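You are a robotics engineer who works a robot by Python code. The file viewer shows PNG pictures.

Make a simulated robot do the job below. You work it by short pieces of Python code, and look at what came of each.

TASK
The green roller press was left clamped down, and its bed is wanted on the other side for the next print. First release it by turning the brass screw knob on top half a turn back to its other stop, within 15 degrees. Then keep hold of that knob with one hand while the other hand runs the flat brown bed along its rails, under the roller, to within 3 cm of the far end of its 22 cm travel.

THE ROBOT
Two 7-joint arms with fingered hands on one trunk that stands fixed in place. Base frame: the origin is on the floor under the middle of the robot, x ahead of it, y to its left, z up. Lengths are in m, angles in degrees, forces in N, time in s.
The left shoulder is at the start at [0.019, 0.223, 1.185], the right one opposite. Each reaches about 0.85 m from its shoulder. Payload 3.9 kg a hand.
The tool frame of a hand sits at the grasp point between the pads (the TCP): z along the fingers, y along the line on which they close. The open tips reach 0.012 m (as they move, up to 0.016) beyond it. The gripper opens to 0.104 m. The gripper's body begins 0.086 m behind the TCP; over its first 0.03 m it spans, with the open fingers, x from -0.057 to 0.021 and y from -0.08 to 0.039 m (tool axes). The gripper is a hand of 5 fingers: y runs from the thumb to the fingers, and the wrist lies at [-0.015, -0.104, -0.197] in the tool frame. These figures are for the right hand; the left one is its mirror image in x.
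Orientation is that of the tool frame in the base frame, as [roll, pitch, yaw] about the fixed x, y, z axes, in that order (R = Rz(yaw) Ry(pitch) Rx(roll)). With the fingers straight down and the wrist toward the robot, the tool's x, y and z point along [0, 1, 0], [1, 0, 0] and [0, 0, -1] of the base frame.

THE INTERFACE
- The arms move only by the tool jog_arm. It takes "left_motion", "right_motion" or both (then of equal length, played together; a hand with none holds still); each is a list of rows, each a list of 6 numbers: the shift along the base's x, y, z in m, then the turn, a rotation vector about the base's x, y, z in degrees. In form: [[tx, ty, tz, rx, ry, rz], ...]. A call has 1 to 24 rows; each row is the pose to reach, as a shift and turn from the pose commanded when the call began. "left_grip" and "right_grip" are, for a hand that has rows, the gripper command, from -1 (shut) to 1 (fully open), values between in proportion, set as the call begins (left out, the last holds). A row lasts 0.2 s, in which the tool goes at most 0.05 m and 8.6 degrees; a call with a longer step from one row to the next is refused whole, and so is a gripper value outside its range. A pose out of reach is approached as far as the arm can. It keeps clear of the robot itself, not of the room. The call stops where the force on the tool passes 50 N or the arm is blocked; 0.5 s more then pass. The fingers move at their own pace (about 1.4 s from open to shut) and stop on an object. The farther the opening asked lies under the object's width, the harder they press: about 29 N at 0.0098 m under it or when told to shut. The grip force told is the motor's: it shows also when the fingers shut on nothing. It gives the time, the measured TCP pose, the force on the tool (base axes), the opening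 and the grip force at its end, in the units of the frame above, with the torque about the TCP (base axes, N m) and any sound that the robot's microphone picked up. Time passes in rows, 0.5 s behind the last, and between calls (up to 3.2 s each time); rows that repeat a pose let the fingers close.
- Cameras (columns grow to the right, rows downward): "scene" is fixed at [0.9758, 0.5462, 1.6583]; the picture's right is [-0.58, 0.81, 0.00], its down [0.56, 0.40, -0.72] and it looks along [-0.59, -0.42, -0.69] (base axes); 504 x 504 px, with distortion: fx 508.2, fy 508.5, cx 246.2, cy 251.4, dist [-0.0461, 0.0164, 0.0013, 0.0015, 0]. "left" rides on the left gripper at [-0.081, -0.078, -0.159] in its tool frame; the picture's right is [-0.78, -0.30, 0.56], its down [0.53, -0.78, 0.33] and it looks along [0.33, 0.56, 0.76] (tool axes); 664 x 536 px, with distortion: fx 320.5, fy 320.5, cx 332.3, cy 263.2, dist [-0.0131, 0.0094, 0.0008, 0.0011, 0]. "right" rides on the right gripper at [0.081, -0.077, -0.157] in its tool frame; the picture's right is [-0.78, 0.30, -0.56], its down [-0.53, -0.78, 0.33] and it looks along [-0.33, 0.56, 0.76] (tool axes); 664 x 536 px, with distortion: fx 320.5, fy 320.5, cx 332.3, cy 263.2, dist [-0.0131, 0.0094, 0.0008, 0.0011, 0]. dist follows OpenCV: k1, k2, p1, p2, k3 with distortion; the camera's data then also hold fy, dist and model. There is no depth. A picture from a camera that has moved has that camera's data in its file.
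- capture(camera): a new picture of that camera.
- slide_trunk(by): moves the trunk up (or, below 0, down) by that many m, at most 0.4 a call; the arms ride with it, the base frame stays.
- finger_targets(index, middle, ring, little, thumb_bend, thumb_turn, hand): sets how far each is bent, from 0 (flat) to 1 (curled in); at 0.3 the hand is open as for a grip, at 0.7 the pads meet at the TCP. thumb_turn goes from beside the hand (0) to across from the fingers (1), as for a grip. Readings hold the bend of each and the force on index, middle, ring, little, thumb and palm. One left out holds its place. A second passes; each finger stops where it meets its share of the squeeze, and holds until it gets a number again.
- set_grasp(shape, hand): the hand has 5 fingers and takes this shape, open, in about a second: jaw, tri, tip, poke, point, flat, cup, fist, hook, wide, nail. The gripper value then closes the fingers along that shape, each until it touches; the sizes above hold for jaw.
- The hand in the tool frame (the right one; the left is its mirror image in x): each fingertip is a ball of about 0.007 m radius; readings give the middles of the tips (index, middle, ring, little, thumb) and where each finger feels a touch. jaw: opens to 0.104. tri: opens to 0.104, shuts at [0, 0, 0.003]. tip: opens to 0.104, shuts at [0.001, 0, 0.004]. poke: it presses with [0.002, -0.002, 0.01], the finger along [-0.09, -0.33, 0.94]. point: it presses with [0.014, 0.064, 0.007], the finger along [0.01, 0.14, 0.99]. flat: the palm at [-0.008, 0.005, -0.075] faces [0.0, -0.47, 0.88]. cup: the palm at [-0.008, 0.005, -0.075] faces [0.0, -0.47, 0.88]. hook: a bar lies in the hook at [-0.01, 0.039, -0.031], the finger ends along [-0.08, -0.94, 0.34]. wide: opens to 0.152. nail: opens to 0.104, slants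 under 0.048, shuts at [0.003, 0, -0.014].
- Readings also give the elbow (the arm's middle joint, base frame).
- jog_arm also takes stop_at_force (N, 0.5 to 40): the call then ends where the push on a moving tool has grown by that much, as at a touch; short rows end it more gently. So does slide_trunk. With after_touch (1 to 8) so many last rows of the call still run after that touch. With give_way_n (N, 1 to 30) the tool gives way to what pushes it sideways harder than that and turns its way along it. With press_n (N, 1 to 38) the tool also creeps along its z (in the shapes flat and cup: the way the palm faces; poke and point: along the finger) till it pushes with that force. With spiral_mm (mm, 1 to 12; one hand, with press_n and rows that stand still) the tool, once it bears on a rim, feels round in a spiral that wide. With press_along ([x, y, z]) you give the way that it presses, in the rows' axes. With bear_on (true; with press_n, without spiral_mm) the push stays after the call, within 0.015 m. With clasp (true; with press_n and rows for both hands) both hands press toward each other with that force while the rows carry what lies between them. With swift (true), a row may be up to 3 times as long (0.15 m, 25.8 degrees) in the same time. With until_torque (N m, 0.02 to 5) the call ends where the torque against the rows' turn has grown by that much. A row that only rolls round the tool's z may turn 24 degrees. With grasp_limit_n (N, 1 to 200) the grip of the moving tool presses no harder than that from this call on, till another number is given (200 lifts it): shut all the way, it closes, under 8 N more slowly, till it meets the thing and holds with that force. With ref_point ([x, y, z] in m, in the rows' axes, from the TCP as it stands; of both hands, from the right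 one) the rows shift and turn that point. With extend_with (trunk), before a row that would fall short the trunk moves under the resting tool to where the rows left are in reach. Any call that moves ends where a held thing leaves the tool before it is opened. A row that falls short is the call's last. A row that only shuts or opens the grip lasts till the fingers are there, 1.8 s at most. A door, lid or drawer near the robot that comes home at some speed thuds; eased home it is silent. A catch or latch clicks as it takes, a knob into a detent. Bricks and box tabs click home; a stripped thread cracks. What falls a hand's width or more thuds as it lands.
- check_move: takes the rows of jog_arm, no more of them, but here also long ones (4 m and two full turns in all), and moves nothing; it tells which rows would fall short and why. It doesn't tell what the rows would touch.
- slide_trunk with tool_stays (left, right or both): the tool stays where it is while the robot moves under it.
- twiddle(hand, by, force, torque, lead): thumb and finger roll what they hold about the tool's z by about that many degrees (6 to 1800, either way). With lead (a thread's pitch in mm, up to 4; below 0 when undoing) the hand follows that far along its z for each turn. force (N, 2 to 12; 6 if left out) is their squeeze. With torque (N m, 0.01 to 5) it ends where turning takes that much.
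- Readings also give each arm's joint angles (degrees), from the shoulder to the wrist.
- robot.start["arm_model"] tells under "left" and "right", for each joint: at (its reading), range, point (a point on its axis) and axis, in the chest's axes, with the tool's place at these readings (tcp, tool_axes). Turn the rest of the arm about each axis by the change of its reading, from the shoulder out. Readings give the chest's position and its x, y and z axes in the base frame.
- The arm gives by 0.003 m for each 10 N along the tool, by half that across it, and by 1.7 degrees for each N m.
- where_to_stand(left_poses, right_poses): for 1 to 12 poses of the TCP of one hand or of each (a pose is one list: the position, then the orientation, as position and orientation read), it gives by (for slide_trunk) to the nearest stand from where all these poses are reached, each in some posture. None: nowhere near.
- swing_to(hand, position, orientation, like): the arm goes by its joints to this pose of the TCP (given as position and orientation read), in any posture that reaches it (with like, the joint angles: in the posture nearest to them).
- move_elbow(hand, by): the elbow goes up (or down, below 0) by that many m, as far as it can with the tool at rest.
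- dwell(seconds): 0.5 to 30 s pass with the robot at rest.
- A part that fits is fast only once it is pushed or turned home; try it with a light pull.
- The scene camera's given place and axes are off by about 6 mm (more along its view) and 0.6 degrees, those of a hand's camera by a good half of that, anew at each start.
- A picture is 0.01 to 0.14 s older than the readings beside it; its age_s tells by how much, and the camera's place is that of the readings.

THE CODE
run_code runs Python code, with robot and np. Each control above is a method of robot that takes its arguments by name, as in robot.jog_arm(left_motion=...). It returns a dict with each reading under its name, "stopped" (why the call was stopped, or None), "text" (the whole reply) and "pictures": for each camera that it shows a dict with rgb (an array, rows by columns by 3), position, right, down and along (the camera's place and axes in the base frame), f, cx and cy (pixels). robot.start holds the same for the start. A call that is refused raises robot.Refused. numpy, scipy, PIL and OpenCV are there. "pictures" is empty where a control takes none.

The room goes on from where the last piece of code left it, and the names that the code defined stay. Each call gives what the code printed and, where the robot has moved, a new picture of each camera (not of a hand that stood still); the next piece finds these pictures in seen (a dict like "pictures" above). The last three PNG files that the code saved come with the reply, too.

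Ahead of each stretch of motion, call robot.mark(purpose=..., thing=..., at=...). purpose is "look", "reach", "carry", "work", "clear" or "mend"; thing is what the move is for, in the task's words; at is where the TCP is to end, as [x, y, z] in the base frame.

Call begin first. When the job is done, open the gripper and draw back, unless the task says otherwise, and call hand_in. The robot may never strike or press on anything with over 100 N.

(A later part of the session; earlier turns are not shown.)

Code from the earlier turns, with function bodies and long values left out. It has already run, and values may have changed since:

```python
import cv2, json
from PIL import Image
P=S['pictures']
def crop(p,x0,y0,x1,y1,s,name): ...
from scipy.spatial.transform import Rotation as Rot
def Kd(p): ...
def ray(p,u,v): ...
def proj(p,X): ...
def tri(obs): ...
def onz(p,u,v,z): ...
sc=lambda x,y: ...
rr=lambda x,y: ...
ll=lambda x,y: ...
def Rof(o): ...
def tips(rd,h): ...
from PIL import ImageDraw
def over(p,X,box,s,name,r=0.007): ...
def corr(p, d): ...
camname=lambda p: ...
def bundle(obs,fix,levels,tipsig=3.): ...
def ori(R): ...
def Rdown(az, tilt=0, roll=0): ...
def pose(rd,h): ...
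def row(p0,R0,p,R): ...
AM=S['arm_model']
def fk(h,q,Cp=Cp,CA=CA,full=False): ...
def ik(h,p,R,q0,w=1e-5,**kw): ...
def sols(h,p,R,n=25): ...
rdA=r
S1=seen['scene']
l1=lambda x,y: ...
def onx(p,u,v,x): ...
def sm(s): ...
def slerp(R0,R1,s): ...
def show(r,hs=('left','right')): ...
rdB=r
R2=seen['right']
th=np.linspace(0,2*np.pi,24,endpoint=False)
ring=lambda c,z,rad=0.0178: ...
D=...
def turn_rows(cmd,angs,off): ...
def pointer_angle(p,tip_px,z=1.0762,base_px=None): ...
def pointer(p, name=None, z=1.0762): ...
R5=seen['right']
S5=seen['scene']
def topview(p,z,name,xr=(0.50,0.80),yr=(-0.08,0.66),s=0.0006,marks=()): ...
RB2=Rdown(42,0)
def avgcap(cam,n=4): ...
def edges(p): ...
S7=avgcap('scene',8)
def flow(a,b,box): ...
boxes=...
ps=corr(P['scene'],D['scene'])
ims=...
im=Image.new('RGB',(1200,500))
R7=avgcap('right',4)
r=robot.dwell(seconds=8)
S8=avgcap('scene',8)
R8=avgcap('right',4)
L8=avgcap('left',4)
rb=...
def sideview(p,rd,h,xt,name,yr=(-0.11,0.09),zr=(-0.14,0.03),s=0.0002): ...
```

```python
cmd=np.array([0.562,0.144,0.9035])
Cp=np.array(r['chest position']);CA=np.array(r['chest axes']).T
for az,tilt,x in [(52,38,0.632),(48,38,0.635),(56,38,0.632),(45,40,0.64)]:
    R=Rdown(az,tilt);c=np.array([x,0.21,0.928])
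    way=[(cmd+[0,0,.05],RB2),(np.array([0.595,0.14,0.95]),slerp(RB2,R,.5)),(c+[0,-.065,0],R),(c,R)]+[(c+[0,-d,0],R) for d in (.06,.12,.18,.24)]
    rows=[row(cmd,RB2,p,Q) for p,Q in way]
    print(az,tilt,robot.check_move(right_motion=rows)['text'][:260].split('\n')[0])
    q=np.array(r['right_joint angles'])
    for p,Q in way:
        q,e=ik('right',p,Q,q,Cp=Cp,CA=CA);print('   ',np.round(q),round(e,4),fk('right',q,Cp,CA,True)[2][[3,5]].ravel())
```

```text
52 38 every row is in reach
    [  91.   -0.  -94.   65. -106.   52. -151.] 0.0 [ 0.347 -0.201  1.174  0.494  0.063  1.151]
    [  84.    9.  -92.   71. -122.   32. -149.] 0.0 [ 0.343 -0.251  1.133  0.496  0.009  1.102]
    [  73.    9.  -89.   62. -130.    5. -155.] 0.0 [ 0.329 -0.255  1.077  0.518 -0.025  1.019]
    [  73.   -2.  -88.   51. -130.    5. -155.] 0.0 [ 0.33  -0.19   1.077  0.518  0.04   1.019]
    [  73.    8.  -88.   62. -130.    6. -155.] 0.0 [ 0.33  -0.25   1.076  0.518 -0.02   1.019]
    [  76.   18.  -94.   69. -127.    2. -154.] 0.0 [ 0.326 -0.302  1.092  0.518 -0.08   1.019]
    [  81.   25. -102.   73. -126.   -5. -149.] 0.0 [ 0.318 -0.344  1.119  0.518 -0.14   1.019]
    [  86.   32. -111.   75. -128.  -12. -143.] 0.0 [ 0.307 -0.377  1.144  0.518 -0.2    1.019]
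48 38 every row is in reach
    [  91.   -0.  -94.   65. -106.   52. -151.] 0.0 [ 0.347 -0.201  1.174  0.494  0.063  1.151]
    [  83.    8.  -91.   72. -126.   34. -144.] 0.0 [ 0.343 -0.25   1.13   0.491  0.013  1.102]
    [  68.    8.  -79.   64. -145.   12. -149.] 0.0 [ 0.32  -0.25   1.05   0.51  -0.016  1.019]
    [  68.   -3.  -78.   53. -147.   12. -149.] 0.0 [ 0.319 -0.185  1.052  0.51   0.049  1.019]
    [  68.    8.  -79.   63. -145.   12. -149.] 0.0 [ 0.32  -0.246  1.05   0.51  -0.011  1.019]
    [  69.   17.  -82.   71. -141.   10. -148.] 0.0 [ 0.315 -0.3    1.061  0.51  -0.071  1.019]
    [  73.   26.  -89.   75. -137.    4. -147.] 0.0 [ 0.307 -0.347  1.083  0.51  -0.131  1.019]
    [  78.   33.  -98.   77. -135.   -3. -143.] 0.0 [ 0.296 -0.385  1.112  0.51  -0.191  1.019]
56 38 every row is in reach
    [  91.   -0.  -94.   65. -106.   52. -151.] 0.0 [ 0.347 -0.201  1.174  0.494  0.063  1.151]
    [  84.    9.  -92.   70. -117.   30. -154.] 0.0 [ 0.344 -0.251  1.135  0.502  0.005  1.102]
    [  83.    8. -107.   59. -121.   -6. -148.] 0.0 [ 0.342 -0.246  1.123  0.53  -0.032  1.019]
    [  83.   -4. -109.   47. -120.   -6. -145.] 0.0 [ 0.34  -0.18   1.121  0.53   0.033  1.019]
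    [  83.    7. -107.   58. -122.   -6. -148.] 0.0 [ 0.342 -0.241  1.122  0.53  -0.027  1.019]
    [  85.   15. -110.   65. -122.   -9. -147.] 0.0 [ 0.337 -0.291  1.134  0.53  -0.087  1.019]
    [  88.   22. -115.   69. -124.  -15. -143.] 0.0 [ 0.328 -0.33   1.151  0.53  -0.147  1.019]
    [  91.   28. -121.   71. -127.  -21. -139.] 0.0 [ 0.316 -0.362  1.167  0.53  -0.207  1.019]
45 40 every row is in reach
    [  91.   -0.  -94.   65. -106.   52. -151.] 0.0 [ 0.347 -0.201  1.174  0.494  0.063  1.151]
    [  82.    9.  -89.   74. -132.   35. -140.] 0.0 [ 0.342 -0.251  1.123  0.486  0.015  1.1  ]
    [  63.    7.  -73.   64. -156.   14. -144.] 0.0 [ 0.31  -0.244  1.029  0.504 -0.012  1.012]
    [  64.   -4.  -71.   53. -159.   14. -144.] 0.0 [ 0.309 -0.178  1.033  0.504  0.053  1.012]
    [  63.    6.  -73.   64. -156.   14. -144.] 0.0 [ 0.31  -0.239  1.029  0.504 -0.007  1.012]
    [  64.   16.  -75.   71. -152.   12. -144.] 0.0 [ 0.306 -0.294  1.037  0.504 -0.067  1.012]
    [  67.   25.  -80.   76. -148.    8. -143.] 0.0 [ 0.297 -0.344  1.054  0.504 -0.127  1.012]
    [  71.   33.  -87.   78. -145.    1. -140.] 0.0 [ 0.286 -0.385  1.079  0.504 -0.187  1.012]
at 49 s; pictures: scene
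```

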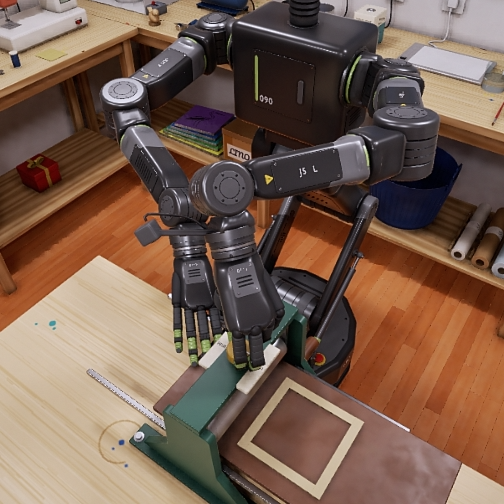

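```python
RP=Rdown(54,38)
pre=np.array([0.636,0.145,0.930])
way=[(cmd+[0,0,0.012],0),(cmd+[0,0,0.028],0),(cmd+[0.002,0,0.044],0.05),(np.array([0.572,0.143,0.954]),0.18),(np.array([0.586,0.142,0.954]),0.36),(np.array([0.601,0.142,0.950]),0.55),(np.array([0.616,0.143,0.944]),0.73),(np.array([0.627,0.144,0.937]),0.88),(np.array([0.634,0.145,0.932]),0.97),(pre,1)]
for p,s in way:
    Q=slerp(RB2,RP,s);T_=p+np.array(r['right_fingertips'])@Q.T;print(T_[[0,1,4]].ravel(),'heel',p+Q@[-.015,-.08,-.1])
rows=[[float(x) for x in row(cmd,RB2,p,slerp(RB2,RP,s))] for p,s in way]
robot.mark(purpose="mend",thing="flat brown bed",at=[0.636,0.21,0.928])
r=robot.jog_arm(right_motion=rows)
print(r['stopped'],r['right_position'],r['right_orientation'],r['right_wrist_force'])
if r['stopped'] is None:
    r=robot.finger_targets(index=0.22,middle=0.22,ring=0.22,little=0.2,thumb_bend=0.8,thumb_turn=1.0,hand='right')
show(r);print(r['right_bend']);print(tips(r,'right'))
```

```text
[0.625 0.217 0.94  0.649 0.208 0.937 0.578 0.213 0.962] heel [0.513 0.079 1.016]
[0.625 0.217 0.956 0.649 0.208 0.953 0.578 0.213 0.978] heel [0.513 0.079 1.032]
[0.626 0.217 0.975 0.65  0.208 0.973 0.578 0.211 0.996] heel [0.513 0.076 1.045]
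[0.63  0.215 0.99  0.655 0.208 0.988 0.581 0.208 1.007] heel [0.518 0.068 1.044]
[0.638 0.213 1.    0.663 0.206 1.    0.588 0.202 1.013] heel [0.528 0.057 1.032]
[0.646 0.21  1.007 0.671 0.204 1.008 0.596 0.196 1.014] heel [0.54  0.049 1.015]
[0.654 0.207 1.01  0.679 0.202 1.013 0.604 0.191 1.012] heel [0.554 0.042 0.995]
[0.659 0.204 1.01  0.683 0.199 1.014 0.609 0.186 1.008] heel [0.565 0.038 0.976]
[0.661 0.202 1.009 0.686 0.198 1.014 0.612 0.184 1.004] heel [0.573 0.036 0.964]
[0.662 0.201 1.008 0.687 0.197 1.013 0.613 0.182 1.002] heel [0.575 0.035 0.96 ]
None [0.6342, 0.1443, 0.914] [141.8, -0.2, 144.0] [0.7, -0.1, 0.0]
t 52.7 stopped None
  left position [0.6555, 0.3007, 1.0722]
  left orientation [179.9, 0.3, 146.0]
  left wrist_force [0.1, 2.6, 0.5]
  left moment [0.01, 0.0, 0.04]
  left width 0.0237
  left gripper_force 29.0
  left finger forces [14.2, 14.3, 0.0, 0.0, 25.6, 0.1]
  left fingertips [[-0.0098, 0.0201, 0.0039], [0.0091, 0.021, 0.0049], [0.0241, -0.0039, -0.0659], [0.0372, -0.006, -0.0712], [-0.0002, -0.022, 0.0031]]
  left joint angles [105.9, 27.7, -100.3, 59.4, 65.3, -90.4, 85.9]
  right position [0.6341, 0.1442, 0.9135]
  right orientation [141.9, -0.1, 143.9]
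  right wrist_force [-0.3, -0.1, 0.4]
  right moment [-0.03, -0.01, -0.01]
  right width 0.0677
  right gripper_force 0.1
  right finger forces [0.1, 0.0, 0.0, 0.0, 0.0, 0.1]
  right fingertips [[0.0068, 0.0681, -0.0019], [-0.0111, 0.0725, 0.0008], [-0.0282, 0.0713, -0.0038], [-0.0496, 0.0631, -0.024], [0.0667, 0.0179, -0.031]]
  right joint angles [76.9, 8.3, -98.5, 59.2, -121.6, -2.0, -156.2]
[0.23, 0.22, 0.22, 0.2, 0.81, 0.27]
[[0.66  0.191 0.957]
 [0.677 0.184 0.958]
 [0.689 0.171 0.96 ]
 [0.695 0.143 0.971]
 [0.577 0.179 0.949]]
at 53 s; pictures: scene, right
```

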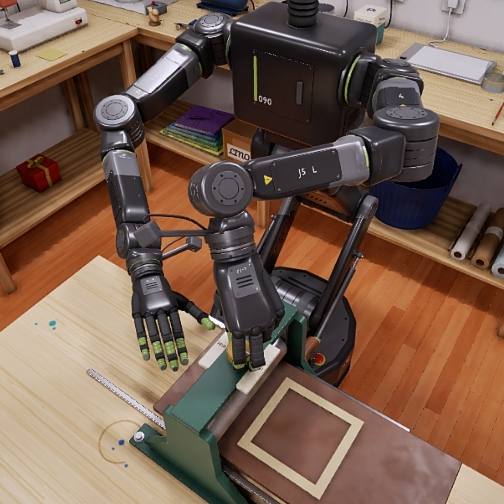

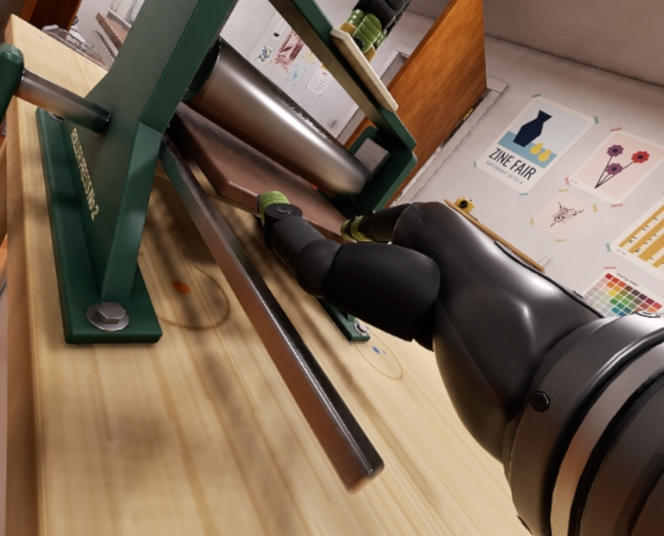

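```python
r2=robot.capture(camera='right')
print(r2.keys());print(r2['text'])
Image.fromarray(r2['pictures']['right']['rgb'].astype(np.uint8)).save('a.png')
```

```text
dict_keys(['stopped', 'text', 'taken', 'pictures'])
taken
at 53 s; pictures: a.png
```

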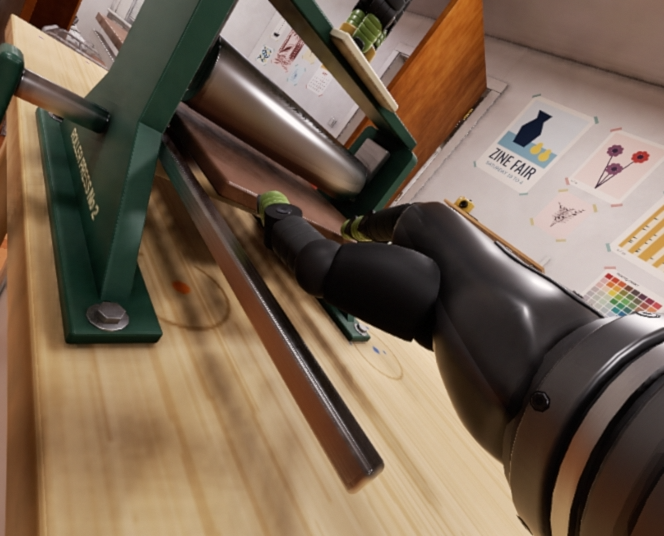

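```python
r=robot.jog_arm(right_motion=[[0,0,0.007,0,0,0],[0,0,0.014,0,0,0]])
print(r['right_bend'],r['right_position'],r['right_fingertips'][4])
if r['right_bend'][5]<0.9:
    r=robot.finger_targets(thumb_bend=0.8,thumb_turn=1.0,hand='right')
show(r,['right']);print(r['right_bend']);print(tips(r,'right'))
```

```text
[0.24, 0.22, 0.22, 0.2, 0.83, 0.28] [0.6346, 0.1445, 0.927] [0.0565, 0.0131, -0.0215]
t 54.9 stopped None
  right position [0.6345, 0.1447, 0.9268]
  right orientation [141.9, -0.1, 143.9]
  right wrist_force [0.4, -0.4, 0.3]
  right moment [0.02, -0.02, -0.01]
  right width 0.0628
  right gripper_force 0.1
  right finger forces [0.1, 0.0, 0.0, 0.1, 0.1, 0.0]
  right fingertips [[0.0072, 0.0669, -0.0011], [-0.0111, 0.0725, 0.0008], [-0.0282, 0.0713, -0.0038], [-0.0496, 0.0631, -0.024], [0.0588, 0.0145, -0.024]]
  right joint angles [78.2, 9.0, -97.9, 60.8, -121.4, -0.5, -155.8]
[0.23, 0.22, 0.22, 0.2, 0.83, 0.23]
[[0.659 0.191 0.969]
 [0.677 0.185 0.971]
 [0.689 0.171 0.974]
 [0.695 0.144 0.985]
 [0.585 0.177 0.955]]
at 55 s; pictures: scene, right
```

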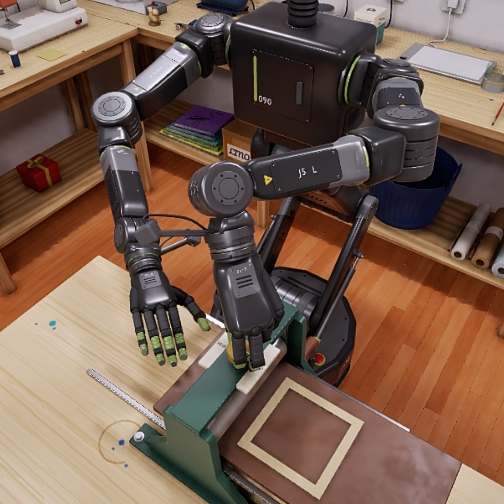

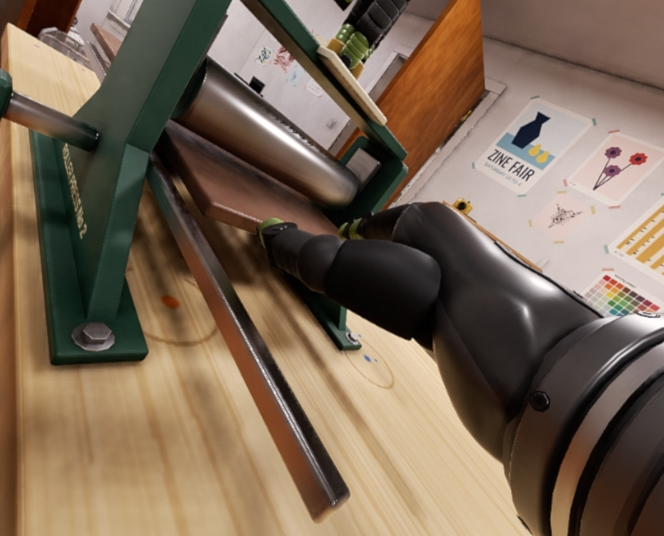

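```python
r=robot.set_grasp(shape='jaw',hand='right')
print(r['right_bend'],r['right_fingertips'],r['right_finger forces'],r['right_wrist_force'])
if r['right_bend'][5]>0.8:
    r=robot.finger_targets(index=0.25,middle=0.25,ring=0.25,little=0.2,thumb_bend=0.8,hand='right')
show(r,['right']);print(r['right_bend']);print(tips(r,'right'))
```

```text
[0.3, 0.3, 0.3, 0.31, 0.32, 0.94] [[0.0053, 0.0593, 0.0027], [-0.0104, 0.0602, 0.0041], [-0.0265, 0.0593, 0.0001], [-0.0436, 0.0563, -0.0178], [0.0047, -0.0573, 0.0026]] [0.0, 0.0, 0.1, 0.0, 0.0, 0.1] [0.0, -0.6, -0.4]
t 57.0 stopped None
  right position [0.6345, 0.1446, 0.9268]
  right orientation [141.9, -0.2, 144.0]
  right wrist_force [-0.6, 0.5, -0.2]
  right moment [0.03, -0.01, 0.0]
  right width 0.0413
  right gripper_force 0.0
  right finger forces [0.0, 0.0, 0.0, 0.0, 0.0, 0.1]
  right fingertips [[0.0066, 0.0654, 0.0004], [-0.0109, 0.0674, 0.0028], [-0.0278, 0.0677, -0.0024], [-0.0461, 0.0619, -0.0229], [0.0087, 0.0084, -0.0037]]
  right joint angles [78.2, 9.0, -97.9, 60.8, -121.4, -0.5, -155.8]
[0.26, 0.25, 0.25, 0.22, 0.82, 0.94]
[[0.66  0.19  0.967]
 [0.676 0.182 0.966]
 [0.688 0.17  0.97 ]
 [0.692 0.145 0.983]
 [0.63  0.153 0.935]]
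at 57 s; pictures: scene, right
```

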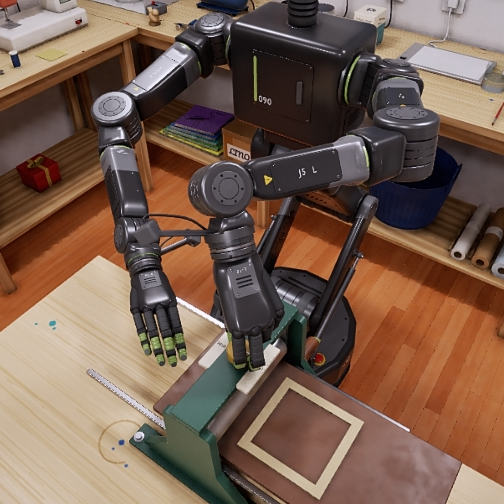

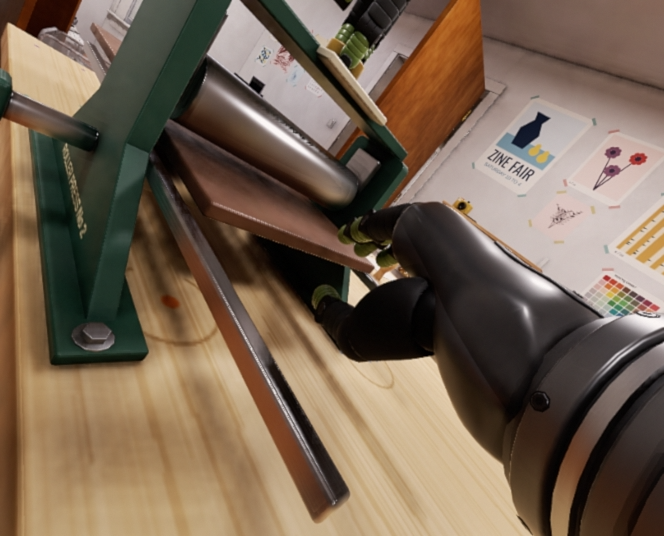

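```python
R9=avgcap('right',3);pr=corr(R9,D['right'])
R9b=dict(pr);R9b['rgb']=np.clip(255*(pr['rgb']/255.)**.6,0,255)
Q=np.array([[x,0.1995,z] for x in np.linspace(0.56,0.745,6) for z in (0.947,0.937)])
over(R9b,np.vstack([Q,tips(r,'right')]),(180,170,450,380),4.5,'a.png',r=0.0004)
sideview(pr,r,'right',0.012,'b.png',yr=(-0.07,0.09),zr=(-0.10,0.03),s=0.00015)
```

```text
at 57 s; pictures: a.png, b.png
```

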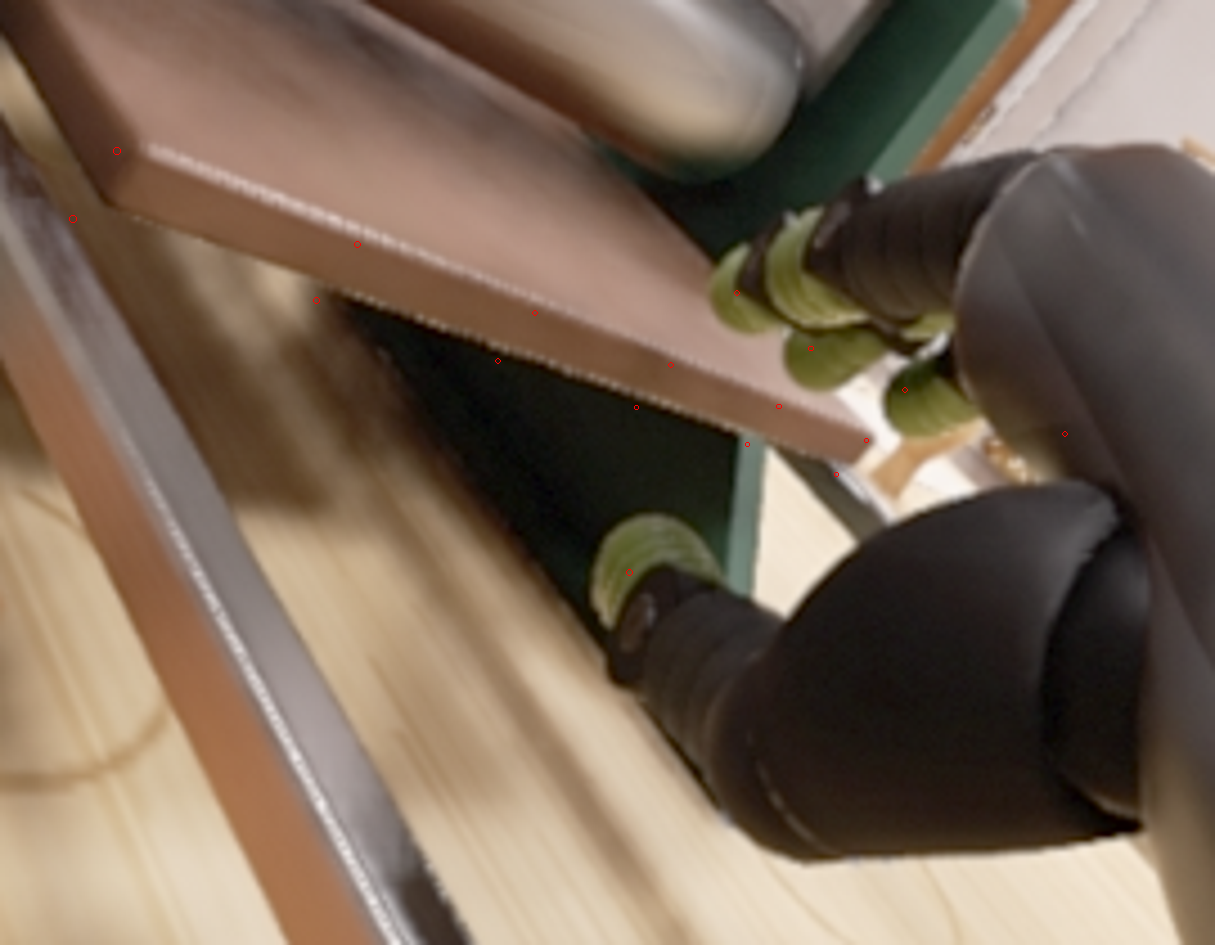

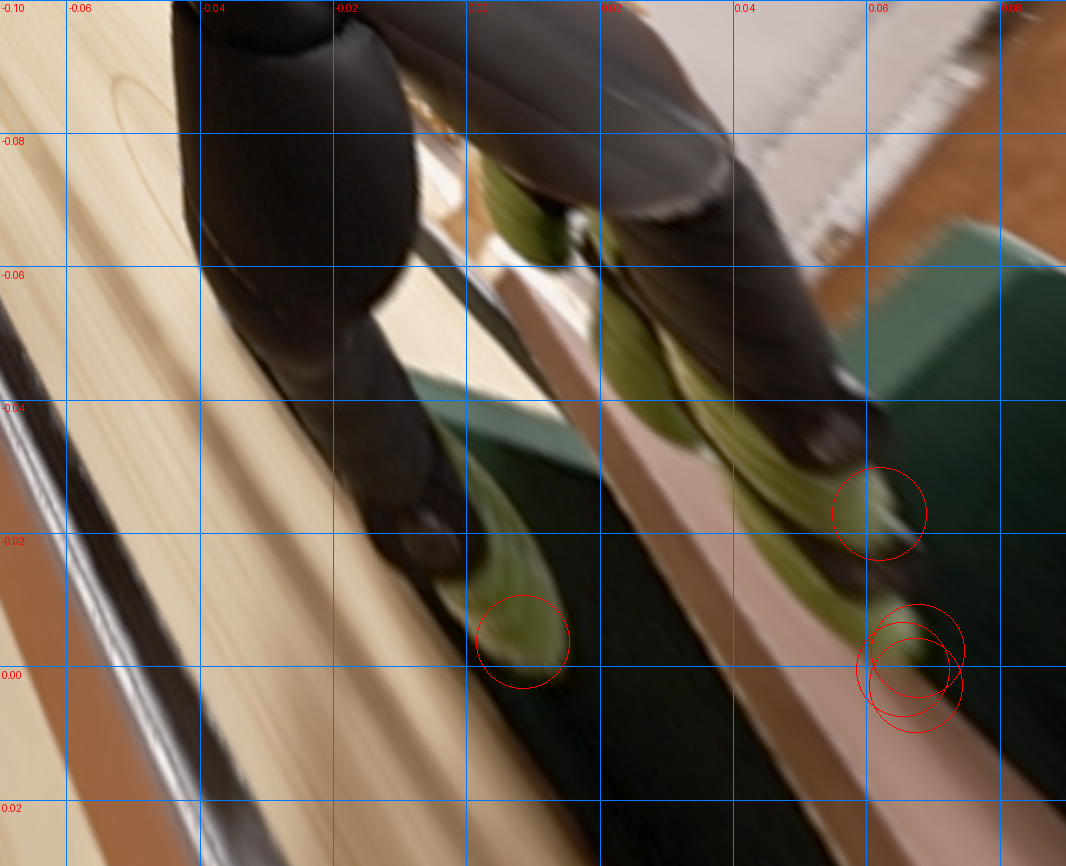

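```python
pR,RR=pose(r,'right')
RP2=Rdown(54,41);tg=np.array([0.636,0.205,0.9195])
n=6;rows=[]
for i in range(1,n+1):
    s=i/n;s1=min(1,i/3)
    rows.append([float(x) for x in row(pR,RP,pR+(tg-pR)*[s1,s,s1],slerp(RP,RP2,s1))])
robot.mark(purpose="reach",thing="flat brown bed",at=[float(x) for x in tg])
r=robot.jog_arm(right_motion=rows,stop_at_force=5)
show(r,['right']);print(r['right_bend']);print(tips(r,'right'))
```

```text
t 60.2 stopped None
  right position [0.6363, 0.2043, 0.9192]
  right orientation [138.9, -0.2, 144.3]
  right wrist_force [-0.2, 0.8, -0.2]
  right moment [0.02, 0.01, 0.01]
  right width 0.0415
  right gripper_force 0.2
  right finger forces [0.0, 0.0, 0.1, 0.0, 0.2, 0.0]
  right fingertips [[0.0066, 0.0654, 0.0004], [-0.0104, 0.0667, 0.0032], [-0.0278, 0.0677, -0.0024], [-0.046, 0.0651, -0.0252], [0.0092, 0.009, -0.0047]]
  right joint angles [74.9, -1.5, -95.9, 49.1, -122.9, -3.6, -157.0]
 > right joints allow a turn about the tool's z of: [0.0, -30.0]
[0.26, 0.25, 0.25, 0.19, 0.9, 0.82]
[[0.66  0.248 0.962]
 [0.675 0.241 0.961]
 [0.688 0.228 0.965]
 [0.693 0.204 0.981]
 [0.631 0.213 0.929]]
at 60 s; pictures: scene, right
```

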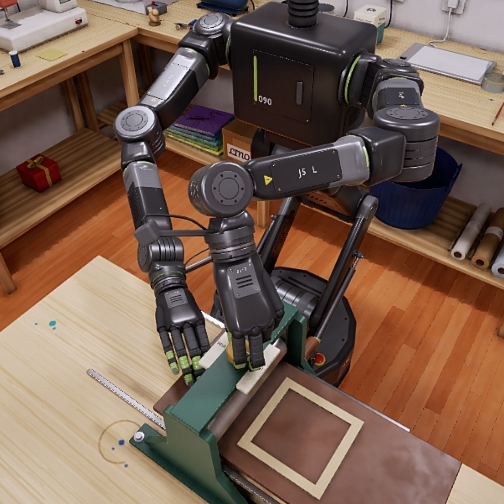

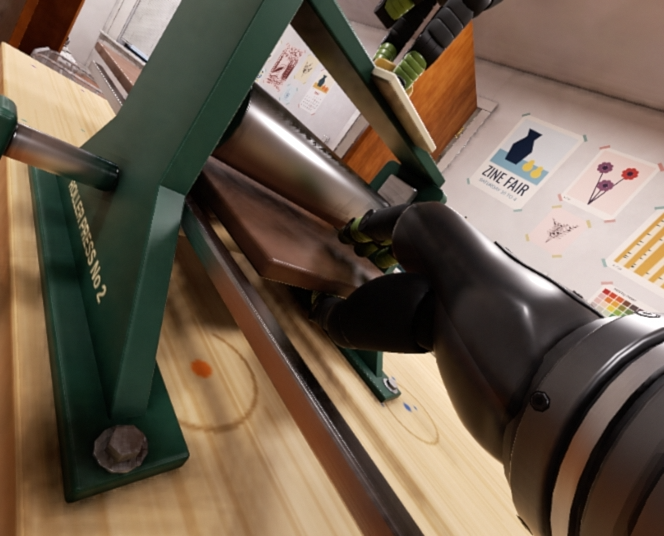

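```python
r=robot.finger_targets(index=0.7,middle=0.7,ring=0.7,thumb_bend=1.0,hand='right')
show(r,['right']);print(r['right_bend'],r.get('right_touch'));print(tips(r,'right'))
```

```text
t 61.4 stopped None
  right position [0.6383, 0.2043, 0.9224]
  right orientation [136.8, 1.0, 144.8]
  right wrist_force [3.5, 0.2, 1.9]
  right moment [0.65, -1.4, 0.53]
  right width 0.0243
  right gripper_force 30.7
  right finger forces [10.1, 10.1, 10.7, 0.0, 29.6, 0.1]
  right fingertips [[0.0148, 0.0494, 0.0052], [-0.0157, 0.0493, 0.0055], [-0.036, 0.0449, 0.0022], [-0.0476, 0.0642, -0.0244], [0.0112, 0.0119, -0.004]]
  right joint angles [74.1, -1.4, -95.1, 48.5, -123.9, -6.0, -158.3]
[0.36, 0.36, 0.4, 0.21, 0.88, 0.98] [[0.0145, 0.0468, 0.0072], [-0.0157, 0.0478, 0.0098], [-0.0362, 0.0417, 0.0047], None, [0.0112, 0.0018, -0.0204]]
[[0.649 0.245 0.952]
 [0.674 0.228 0.952]
 [0.687 0.212 0.952]
 [0.694 0.202 0.985]
 [0.632 0.216 0.933]]
at 61 s; pictures: scene, right
```

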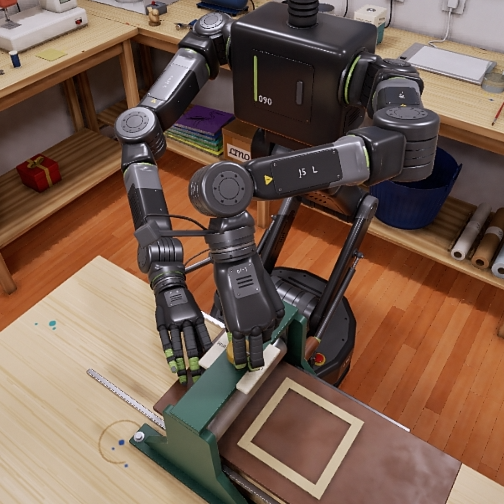

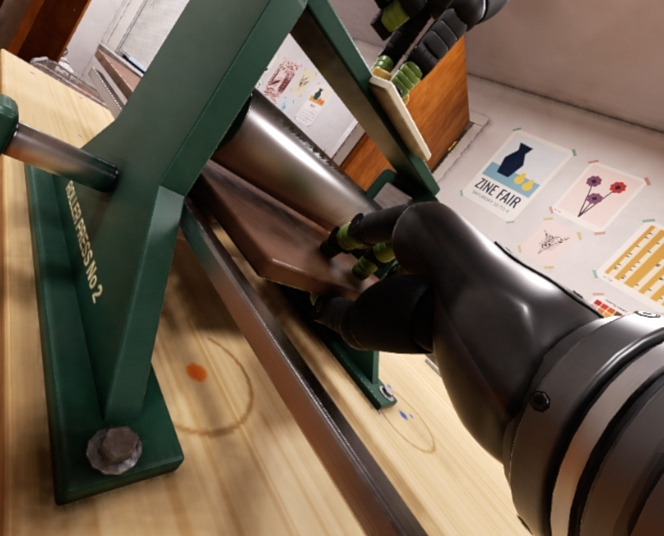

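```python
def bedpos(p):
    # leading y-offset of the cream frame's left outer edge
    pc=corr(p,D['scene'])
    ys=np.arange(0.30,0.50,0.0002);xs=np.arange(0.66,0.70,0.002)
    W=np.array([[x,y,0.953] for x in xs for y in ys]);uv=proj(pc,W).reshape(len(xs),len(ys),2).astype(np.float32)
    g=cv2.remap(p['rgb'].astype(np.float32)[...,1],uv[...,0],uv[...,1],cv2.INTER_CUBIC).mean(0)
    dg=np.gradient(g);i=np.where(dg<0.6*dg.min())[0][-1];m=abs(ys-ys[i])<0.004;w=np.minimum(dg[m],0)**2
    return 0.4749-(ys[m]*w).sum()/w.sum()
print('before',bedpos(seen['scene']))
robot.mark(purpose="work",thing="flat brown bed",at=[0.636,-0.015,0.92])
rows=[[0,-d,0,0,0,0] for d in (0.002,0.005,0.008,0.011,0.014)]
r=robot.jog_arm(right_motion=rows)
show(r);print(r['right_bend'],r.get('right_touch'));print(tips(r,'right'))
print('bed',bedpos(robot.capture(camera='scene')['pictures']['scene']))
```

```text
before 0.0001269527742687182
t 62.7 stopped None
  left position [0.6551, 0.301, 1.0714]
  left orientation [-179.9, 0.3, 145.7]
  left wrist_force [-2.4, -1.0, 0.3]
  left moment [0.01, 0.0, -0.04]
  left width 0.0239
  left gripper_force 29.3
  left finger forces [16.6, 15.3, 0.0, 0.1, 28.8, 0.0]
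  left fingertips [[-0.0083, 0.0191, 0.0043], [0.0087, 0.0202, 0.0036], [0.0241, -0.0039, -0.0659], [0.0372, -0.006, -0.0712], [-0.001, -0.0222, 0.0032]]
  left joint angles [106.1, 27.6, -100.2, 59.8, 65.4, -90.6, 85.9]
  right position [0.6374, 0.2011, 0.923]
  right orientation [137.1, 1.3, 145.0]
  right wrist_force [12.8, 18.5, 2.0]
  right moment [0.1, -1.06, 0.28]
  right width 0.0237
  right gripper_force 28.0
  right finger forces [9.4, 9.4, 10.0, 0.0, 26.6, 0.1]
  right fingertips [[0.0159, 0.0517, 0.0053], [-0.016, 0.0516, 0.005], [-0.0367, 0.0466, 0.0023], [-0.0476, 0.0642, -0.0244], [0.0144, 0.0133, -0.0039]]
  right joint angles [74.1, 0.1, -94.8, 50.5, -124.2, -5.5, -158.6]
 > right joints allow a turn about the tool's z of: [0.0, -30.0]
[0.35, 0.36, 0.39, 0.21, 0.83, 0.97] [[0.0167, 0.0475, 0.0076], [-0.0159, 0.0488, 0.0097], [-0.0353, 0.0427, 0.005], None, [0.0131, 0.0105, -0.0128]]
[[0.648 0.245 0.954]
 [0.674 0.226 0.955]
 [0.687 0.21  0.954]
 [0.693 0.2   0.986]
 [0.629 0.215 0.935]]
bed 0.00013079420999068114
at 63 s; pictures: scene, right
```

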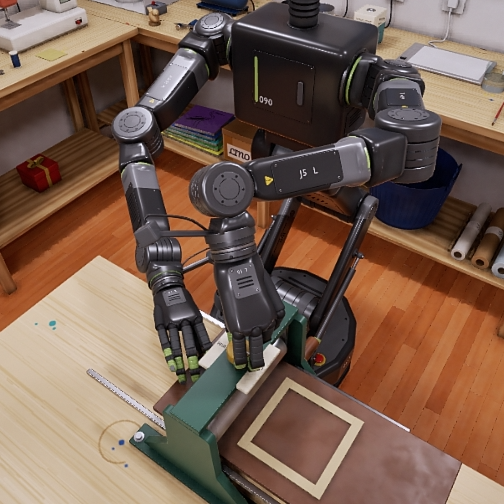

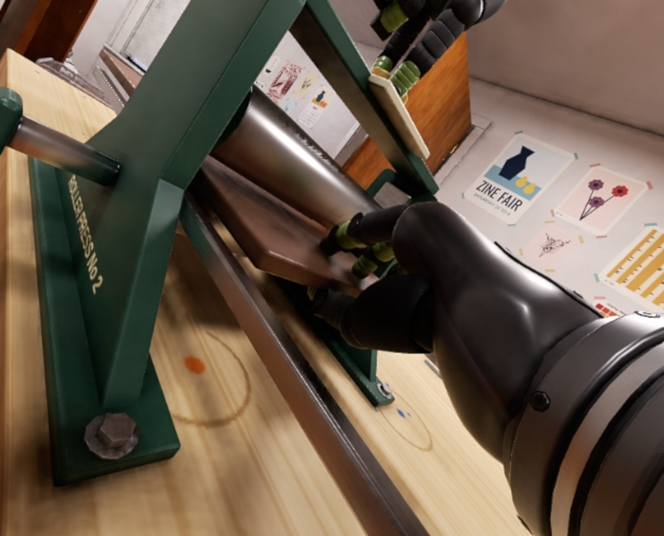

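```python
rows=[[0.008*s,-0.010*s,0,0,0,0] for s in (0.25,0.5,0.75,1)]
r=robot.jog_arm(right_motion=rows)
show(r,['right']);print(r['right_bend'],r.get('right_touch'));print(tips(r,'right'));print(r['left_wrist_force'],r['left_moment'],r['left_gripper_force'])
print('bed',bedpos(robot.capture(camera='scene')['pictures']['scene']))
```

```text
t 63.8 stopped None
  right position [0.643, 0.1915, 0.9187]
  right orientation [136.0, 3.2, 145.9]
  right wrist_force [2.2, 15.0, -0.8]
  right moment [0.21, -2.32, 0.63]
  right width 0.0276
  right gripper_force 38.2
  right finger forces [12.9, 11.6, 12.1, 0.0, 38.3, 0.0]
  right fingertips [[0.0192, 0.0535, 0.0036], [-0.0144, 0.0527, 0.0046], [-0.0362, 0.0471, 0.0012], [-0.0502, 0.0635, -0.0242], [0.0294, 0.0139, -0.0088]]
  right joint angles [75.4, 0.3, -98.9, 48.6, -124.2, -9.9, -157.1]
 > right joints allow a turn about the tool's z of: [0.0, -30.0]
[0.34, 0.35, 0.39, 0.21, 0.87, 0.54] [[0.0189, 0.051, 0.0066], [-0.0137, 0.0497, 0.0091], [-0.0356, 0.0434, 0.0045], None, [0.0295, 0.0077, -0.022]]
[[0.649 0.237 0.952]
 [0.676 0.219 0.953]
 [0.691 0.201 0.953]
 [0.698 0.189 0.983]
 [0.62  0.212 0.933]]
[1.5, 0.5, 0.2] [-0.01, 0.01, -0.1] 29.0
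bed 0.0001299694276248875
at 64 s; pictures: scene, right
```

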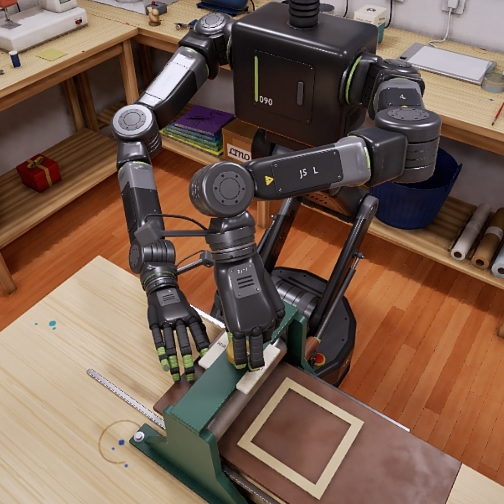

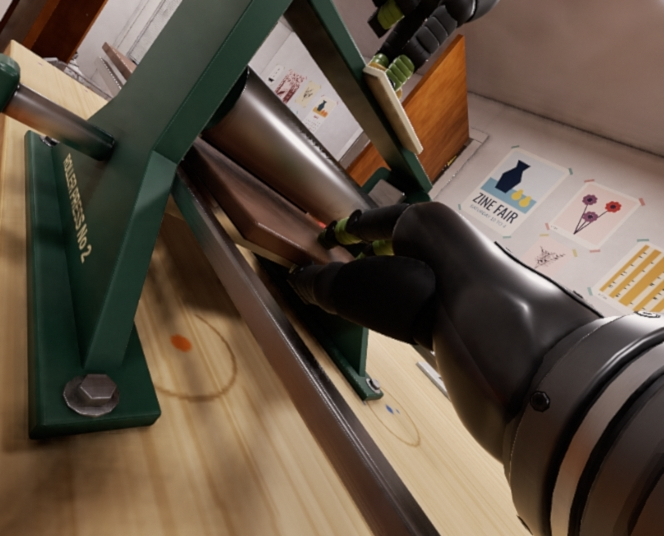

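```python
rdP=r
# fast FK
def rodr(a,t):
    K_=np.array([[0,-a[2],a[1]],[a[2],0,-a[0]],[-a[1],a[0],0]]);return np.eye(3)+np.sin(t)*K_+(1-np.cos(t))*K_@K_
AX={h:np.array(AM[h]['axis'])/np.linalg.norm(AM[h]['axis'],axis=1)[:,None] for h in AM};PT={h:np.array(AM[h]['point']) for h in AM}
def fk(h,q,Cp=Cp,CA=CA,full=False):
    m=AM[h];R=np.eye(3);t=np.zeros(3);pts_=[]
    for i in range(7):
        p=PT[h][i];pts_.append(Cp+CA@(R@p+t))
        Ri=rodr(AX[h][i],np.radians(q[i]-m['at'][i]));t=R@(p-Ri@p)+t;R=R@Ri
    pos=Cp+CA@(R@np.array(m['tcp'])+t);Rt=CA@R@np.array(m['tool_axes']).T
    return (pos,Rt,np.array(pts_)) if full else (pos,Rt)
def Rside(az,beta,inv,roll=0):
    z=np.array([np.cos(np.radians(az))*np.cos(np.radians(beta)),np.sin(np.radians(az))*np.cos(np.radians(beta)),-np.sin(np.radians(beta))])
    y=np.array([-np.sin(np.radians(az)),np.cos(np.radians(az)),0])*(1 if inv else -1)
    R=np.stack([np.cross(y,z),y,z],1)
    return R@Rot.from_euler('z',roll,degrees=True).as_matrix()
Kc=np.array([0.654,0.2995,1.068])
for inv,azs in [(True,(15,25,35)),(False,(65,75,85))]:
    for beta in (15,25,35):
        for az in azs:
            for off in (0,0.02):
                R=Rside(az,beta,inv);p=Kc-R@np.array([0,off,0.003])
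                w=p+R@[-.015,-.104,-.197]
                t=robot.where_to_stand(right_poses=[[float(x) for x in list(p)+ori(R)]])['text']
                print(inv,beta,az,off,'wrist',w,round(np.linalg.norm(w-[0.02,-0.223,1.185]),3),t)
```

```text
True 15 15 0 wrist [0.498 0.15  1.134] 0.609 by: -0.2
True 15 15 0.02 wrist [0.503 0.131 1.134] 0.601 by: -0.2
True 15 25 0 wrist [0.526 0.125 1.134] 0.617 by: -0.2
True 15 25 0.02 wrist [0.535 0.107 1.134] 0.614 by: -0.2
True 15 35 0 wrist [0.559 0.106 1.134] 0.633 by: -0.2
True 15 35 0.02 wrist [0.57  0.089 1.134] 0.635 by: -0.2
True 25 15 0 wrist [0.512 0.154 1.166] 0.62 by: -0.2
True 25 15 0.02 wrist [0.517 0.134 1.166] 0.613 by: -0.2
True 25 25 0 wrist [0.539 0.131 1.166] 0.629 by: None
True 25 25 0.02 wrist [0.548 0.113 1.166] 0.626 by: -0.2
True 25 35 0 wrist [0.57  0.114 1.166] 0.646 by: None
True 25 35 0.02 wrist [0.582 0.098 1.166] 0.647 by: None
True 35 15 0 wrist [0.531 0.159 1.195] 0.638 by: None
True 35 15 0.02 wrist [0.536 0.14  1.195] 0.631 by: None
True 35 25 0 wrist [0.557 0.14  1.195] 0.648 by: None
True 35 25 0.02 wrist [0.566 0.122 1.195] 0.645 by: None
True 35 35 0 wrist [0.586 0.125 1.195] 0.665 by: None
True 35 35 0.02 wrist [0.598 0.109 1.195] 0.667 by: None
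False 15 65 0 wrist [0.476 0.165 1.105] 0.604 by: -0.2
False 15 65 0.02 wrist [0.458 0.173 1.105] 0.596 by: -0.2
False 15 75 0 wrist [0.503 0.136 1.105] 0.607 by: -0.2
False 15 75 0.02 wrist [0.483 0.141 1.105] 0.595 by: -0.2
False 15 85 0 wrist [0.533 0.112 1.105] 0.618 by: -0.2
False 15 85 0.02 wrist [0.513 0.114 1.105] 0.603 by: -0.2
False 25 65 0 wrist [0.48  0.173 1.139] 0.609 by: -0.2
False 25 65 0.02 wrist [0.462 0.182 1.139] 0.601 by: -0.2
False 25 75 0 wrist [0.505 0.145 1.139] 0.611 by: -0.2
False 25 75 0.02 wrist [0.486 0.15  1.139] 0.599 by: -0.2
False 25 85 0 wrist [0.534 0.122 1.139] 0.621 by: -0.2
False 25 85 0.02 wrist [0.514 0.123 1.139] 0.605 by: -0.2
False 35 65 0 wrist [0.487 0.187 1.17 ] 0.622 by: None
False 35 65 0.02 wrist [0.469 0.196 1.17 ] 0.614 by: None
False 35 75 0 wrist [0.509 0.16  1.17 ] 0.621 by: None
False 35 75 0.02 wrist [0.49  0.165 1.17 ] 0.609 by: None
False 35 85 0 wrist [0.535 0.137 1.17 ] 0.629 by: None
False 35 85 0.02 wrist [0.515 0.139 1.17 ] 0.613 by: -0.2
at 64 s; pictures: scene
```

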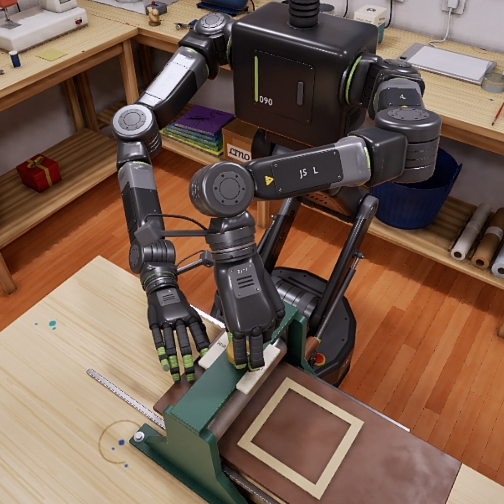

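```python
o_=[]
for p,name in [(R2,'a.png'),(R5,'b.png'),(R7,'c.png')]:
    Q=np.array([[x,0.299+0.011*np.cos(t),0.806+0.011*np.sin(t)] for x in (0.401,0.44,0.481) for t in th[::2]]+[[x,0.299+0.008*np.cos(t),0.922+0.008*np.sin(t)] for x in (0.491,0.532) for t in th[::2]])
    over(corr(p,D['right']),Q,(0,20,260,300),3,name,r=0.0002)
fl=lambda a:[float(x) for x in a]
for x in np.arange(0.74,0.92,0.01):
    R=Rdown(0,62);out=[]
    for z in (1.2,1.1,1.0,0.9):
        p=np.array([x,-0.223,z]);out.append(robot.where_to_stand(right_poses=[fl(p)+fl(ori(R))])['text'])
    print(round(x,2),'wrist x',round(x-0.223,3),out)
```

```text
0.74 wrist x 0.517 ['by: 0.0', 'by: 0.0', 'by: -0.1', 'by: -0.1']
0.75 wrist x 0.527 ['by: 0.0', 'by: -0.1', 'by: -0.1', 'by: -0.1']
0.76 wrist x 0.537 ['by: -0.1', 'by: -0.1', 'by: -0.1', 'by: -0.2']
0.77 wrist x 0.547 ['by: -0.1', 'by: -0.1', 'by: -0.1', 'by: -0.2']
0.78 wrist x 0.557 ['by: -0.1', 'by: -0.1', 'by: -0.2', 'by: -0.2']
0.79 wrist x 0.567 ['by: -0.1', 'by: -0.2', 'by: -0.2', 'by: -0.2']
0.8 wrist x 0.577 ['by: -0.1', 'by: -0.2', 'by: -0.2', 'by: -0.2']
0.81 wrist x 0.587 ['by: -0.1', 'by: -0.2', 'by: -0.2', 'by: -0.2']
0.82 wrist x 0.597 ['by: -0.1', 'by: -0.2', 'by: -0.2', 'by: -0.2']
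0.83 wrist x 0.607 ['by: -0.2', 'by: -0.2', 'by: -0.2', 'by: -0.2']
0.84 wrist x 0.617 ['by: -0.2', 'by: -0.2', 'by: -0.2', 'by: -0.2']
0.85 wrist x 0.627 ['by: -0.2', 'by: -0.2', 'by: -0.2', 'by: -0.2']
0.86 wrist x 0.637 ['by: -0.2', 'by: -0.2', 'by: -0.2', 'by: -0.2']
0.87 wrist x 0.647 ['by: None', 'by: -0.2', 'by: -0.2', 'by: -0.2']
0.88 wrist x 0.657 ['by: None', 'by: -0.2', 'by: -0.2', 'by: -0.2']
0.89 wrist x 0.667 ['by: None', 'by: -0.2', 'by: -0.2', 'by: -0.2']
0.9 wrist x 0.677 ['by: None', 'by: -0.2', 'by: -0.2', 'by: -0.2']
0.91 wrist x 0.687 ['by: None', 'by: None', 'by: -0.2', 'by: -0.2']
0.92 wrist x 0.697 ['by: None', 'by: None', 'by: None', 'by: None']
at 64 s; pictures: scene, a.png, b.png, c.png
```

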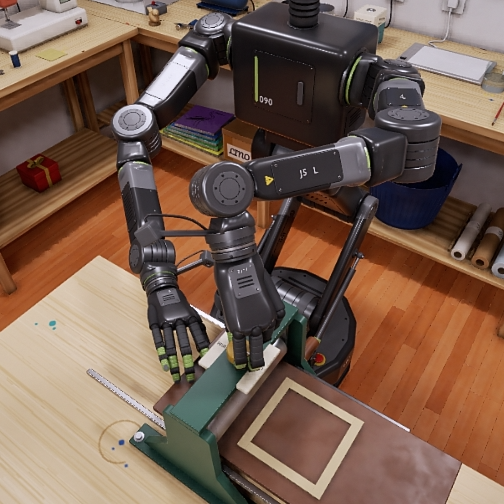

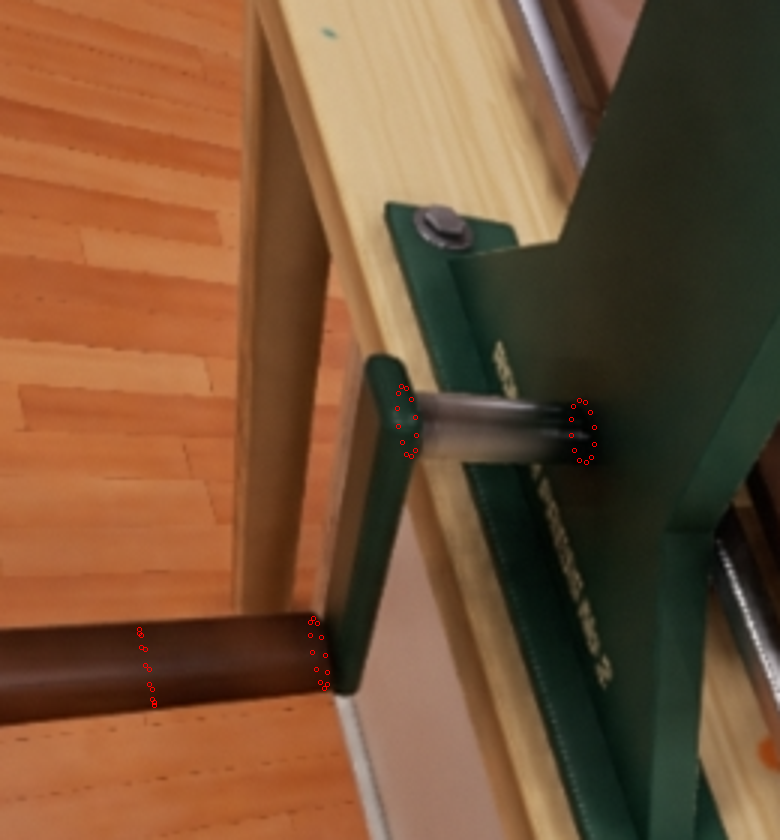

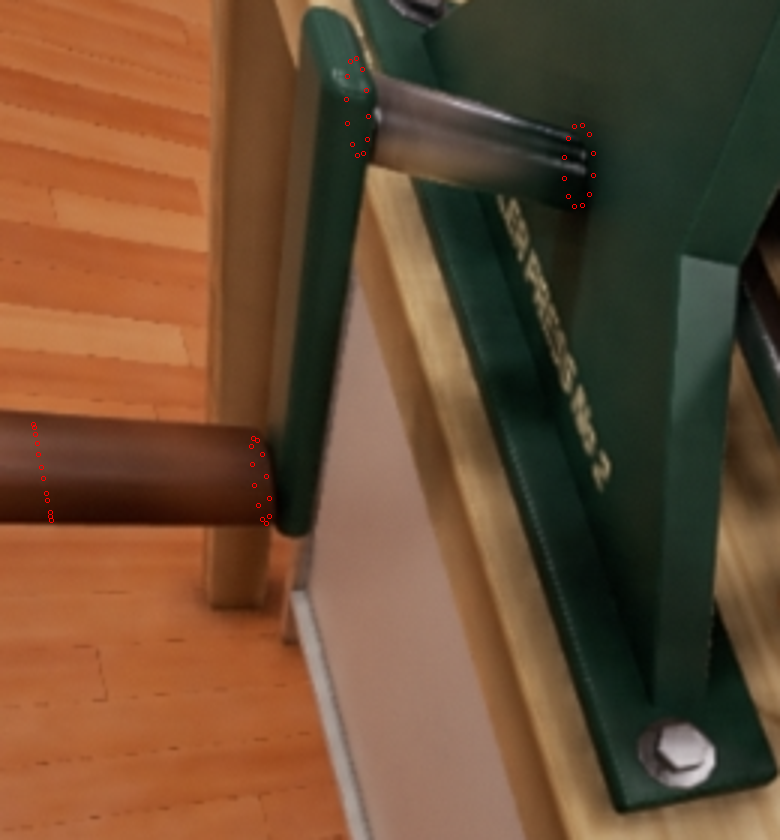

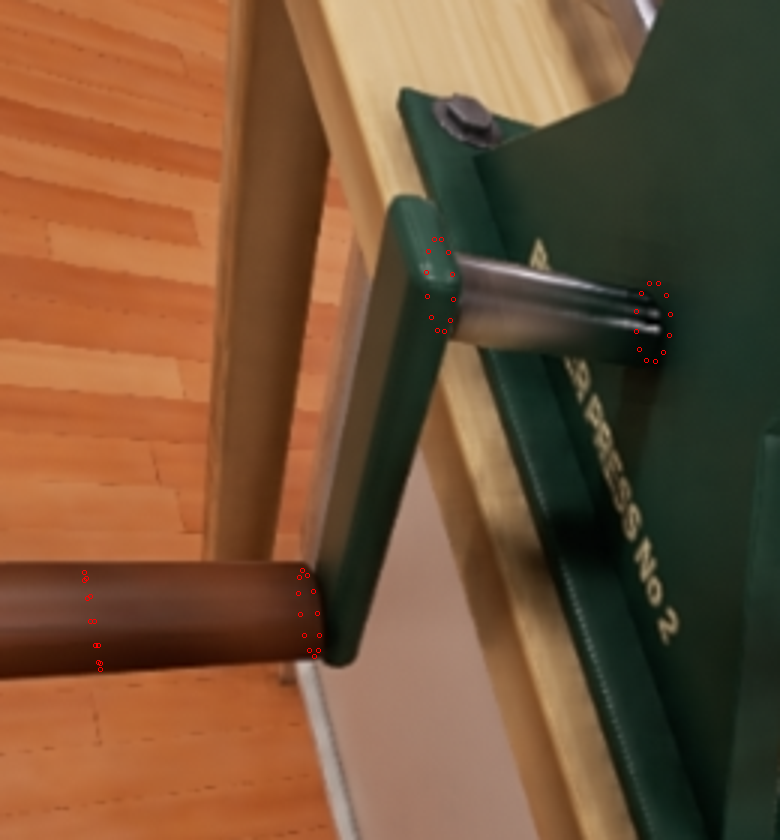

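```python
LP=[fl(list(r['left_position'])+list(r['left_orientation']))]
def wts(right,left=LP):
    return robot.where_to_stand(left_poses=left,right_poses=[fl(list(p)+ori(R)) for p,R in right])['text']
print('left + far right',wts([(np.array([0.88,-0.223,1.0]),Rdown(0,62))]))
for az in (60,70,80,90):
    for tilt in (45,55,65):
        for x in (0.62,0.65):
            R=Rdown(az,tilt);ps_=[(np.array([x,y,0.94]),R) for y in (0.22,0.1,-0.01)]
            print('pinch',az,tilt,x,wts(ps_))
for az in (50,60,70,80,90):
    for tilt in (30,50,70):
        R=Rdown(az,tilt);ps_=[(np.array([0.43,0.299+0.114*np.sin(t),0.921-0.114*np.cos(t)]),R) for t in np.radians(np.arange(0,360,45))]
        print('crank',az,tilt,wts(ps_))
```

```text
left + far right by: -0.2
pinch 60 45 0.62 by: -0.1
pinch 60 45 0.65 by: -0.2
pinch 60 55 0.62 by: -0.1
pinch 60 55 0.65 by: -0.2
pinch 60 65 0.62 by: -0.2
pinch 60 65 0.65 by: -0.2
pinch 70 45 0.62 by: -0.2
pinch 70 45 0.65 by: -0.2
pinch 70 55 0.62 by: -0.2
pinch 70 55 0.65 by: -0.2
pinch 70 65 0.62 by: -0.2
pinch 70 65 0.65 by: -0.2
pinch 80 45 0.62 by: -0.2
pinch 80 45 0.65 by: -0.2
pinch 80 55 0.62 by: -0.2
pinch 80 55 0.65 by: -0.2
pinch 80 65 0.62 by: -0.2
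pinch 80 65 0.65 by: -0.2
pinch 90 45 0.62 by: -0.2
pinch 90 45 0.65 by: None
pinch 90 55 0.62 by: -0.2
pinch 90 55 0.65 by: None
pinch 90 65 0.62 by: -0.2
pinch 90 65 0.65 by: None
crank 50 30 by: None
crank 50 50 by: None
crank 50 70 by: None
crank 60 30 by: None
crank 60 50 by: None
crank 60 70 by: None
crank 70 30 by: None
crank 70 50 by: None
crank 70 70 by: None
crank 80 30 by: None
crank 80 50 by: None
crank 80 70 by: None
crank 90 30 by: None
crank 90 50 by: None
crank 90 70 by: None
at 64 s; pictures: scene
```

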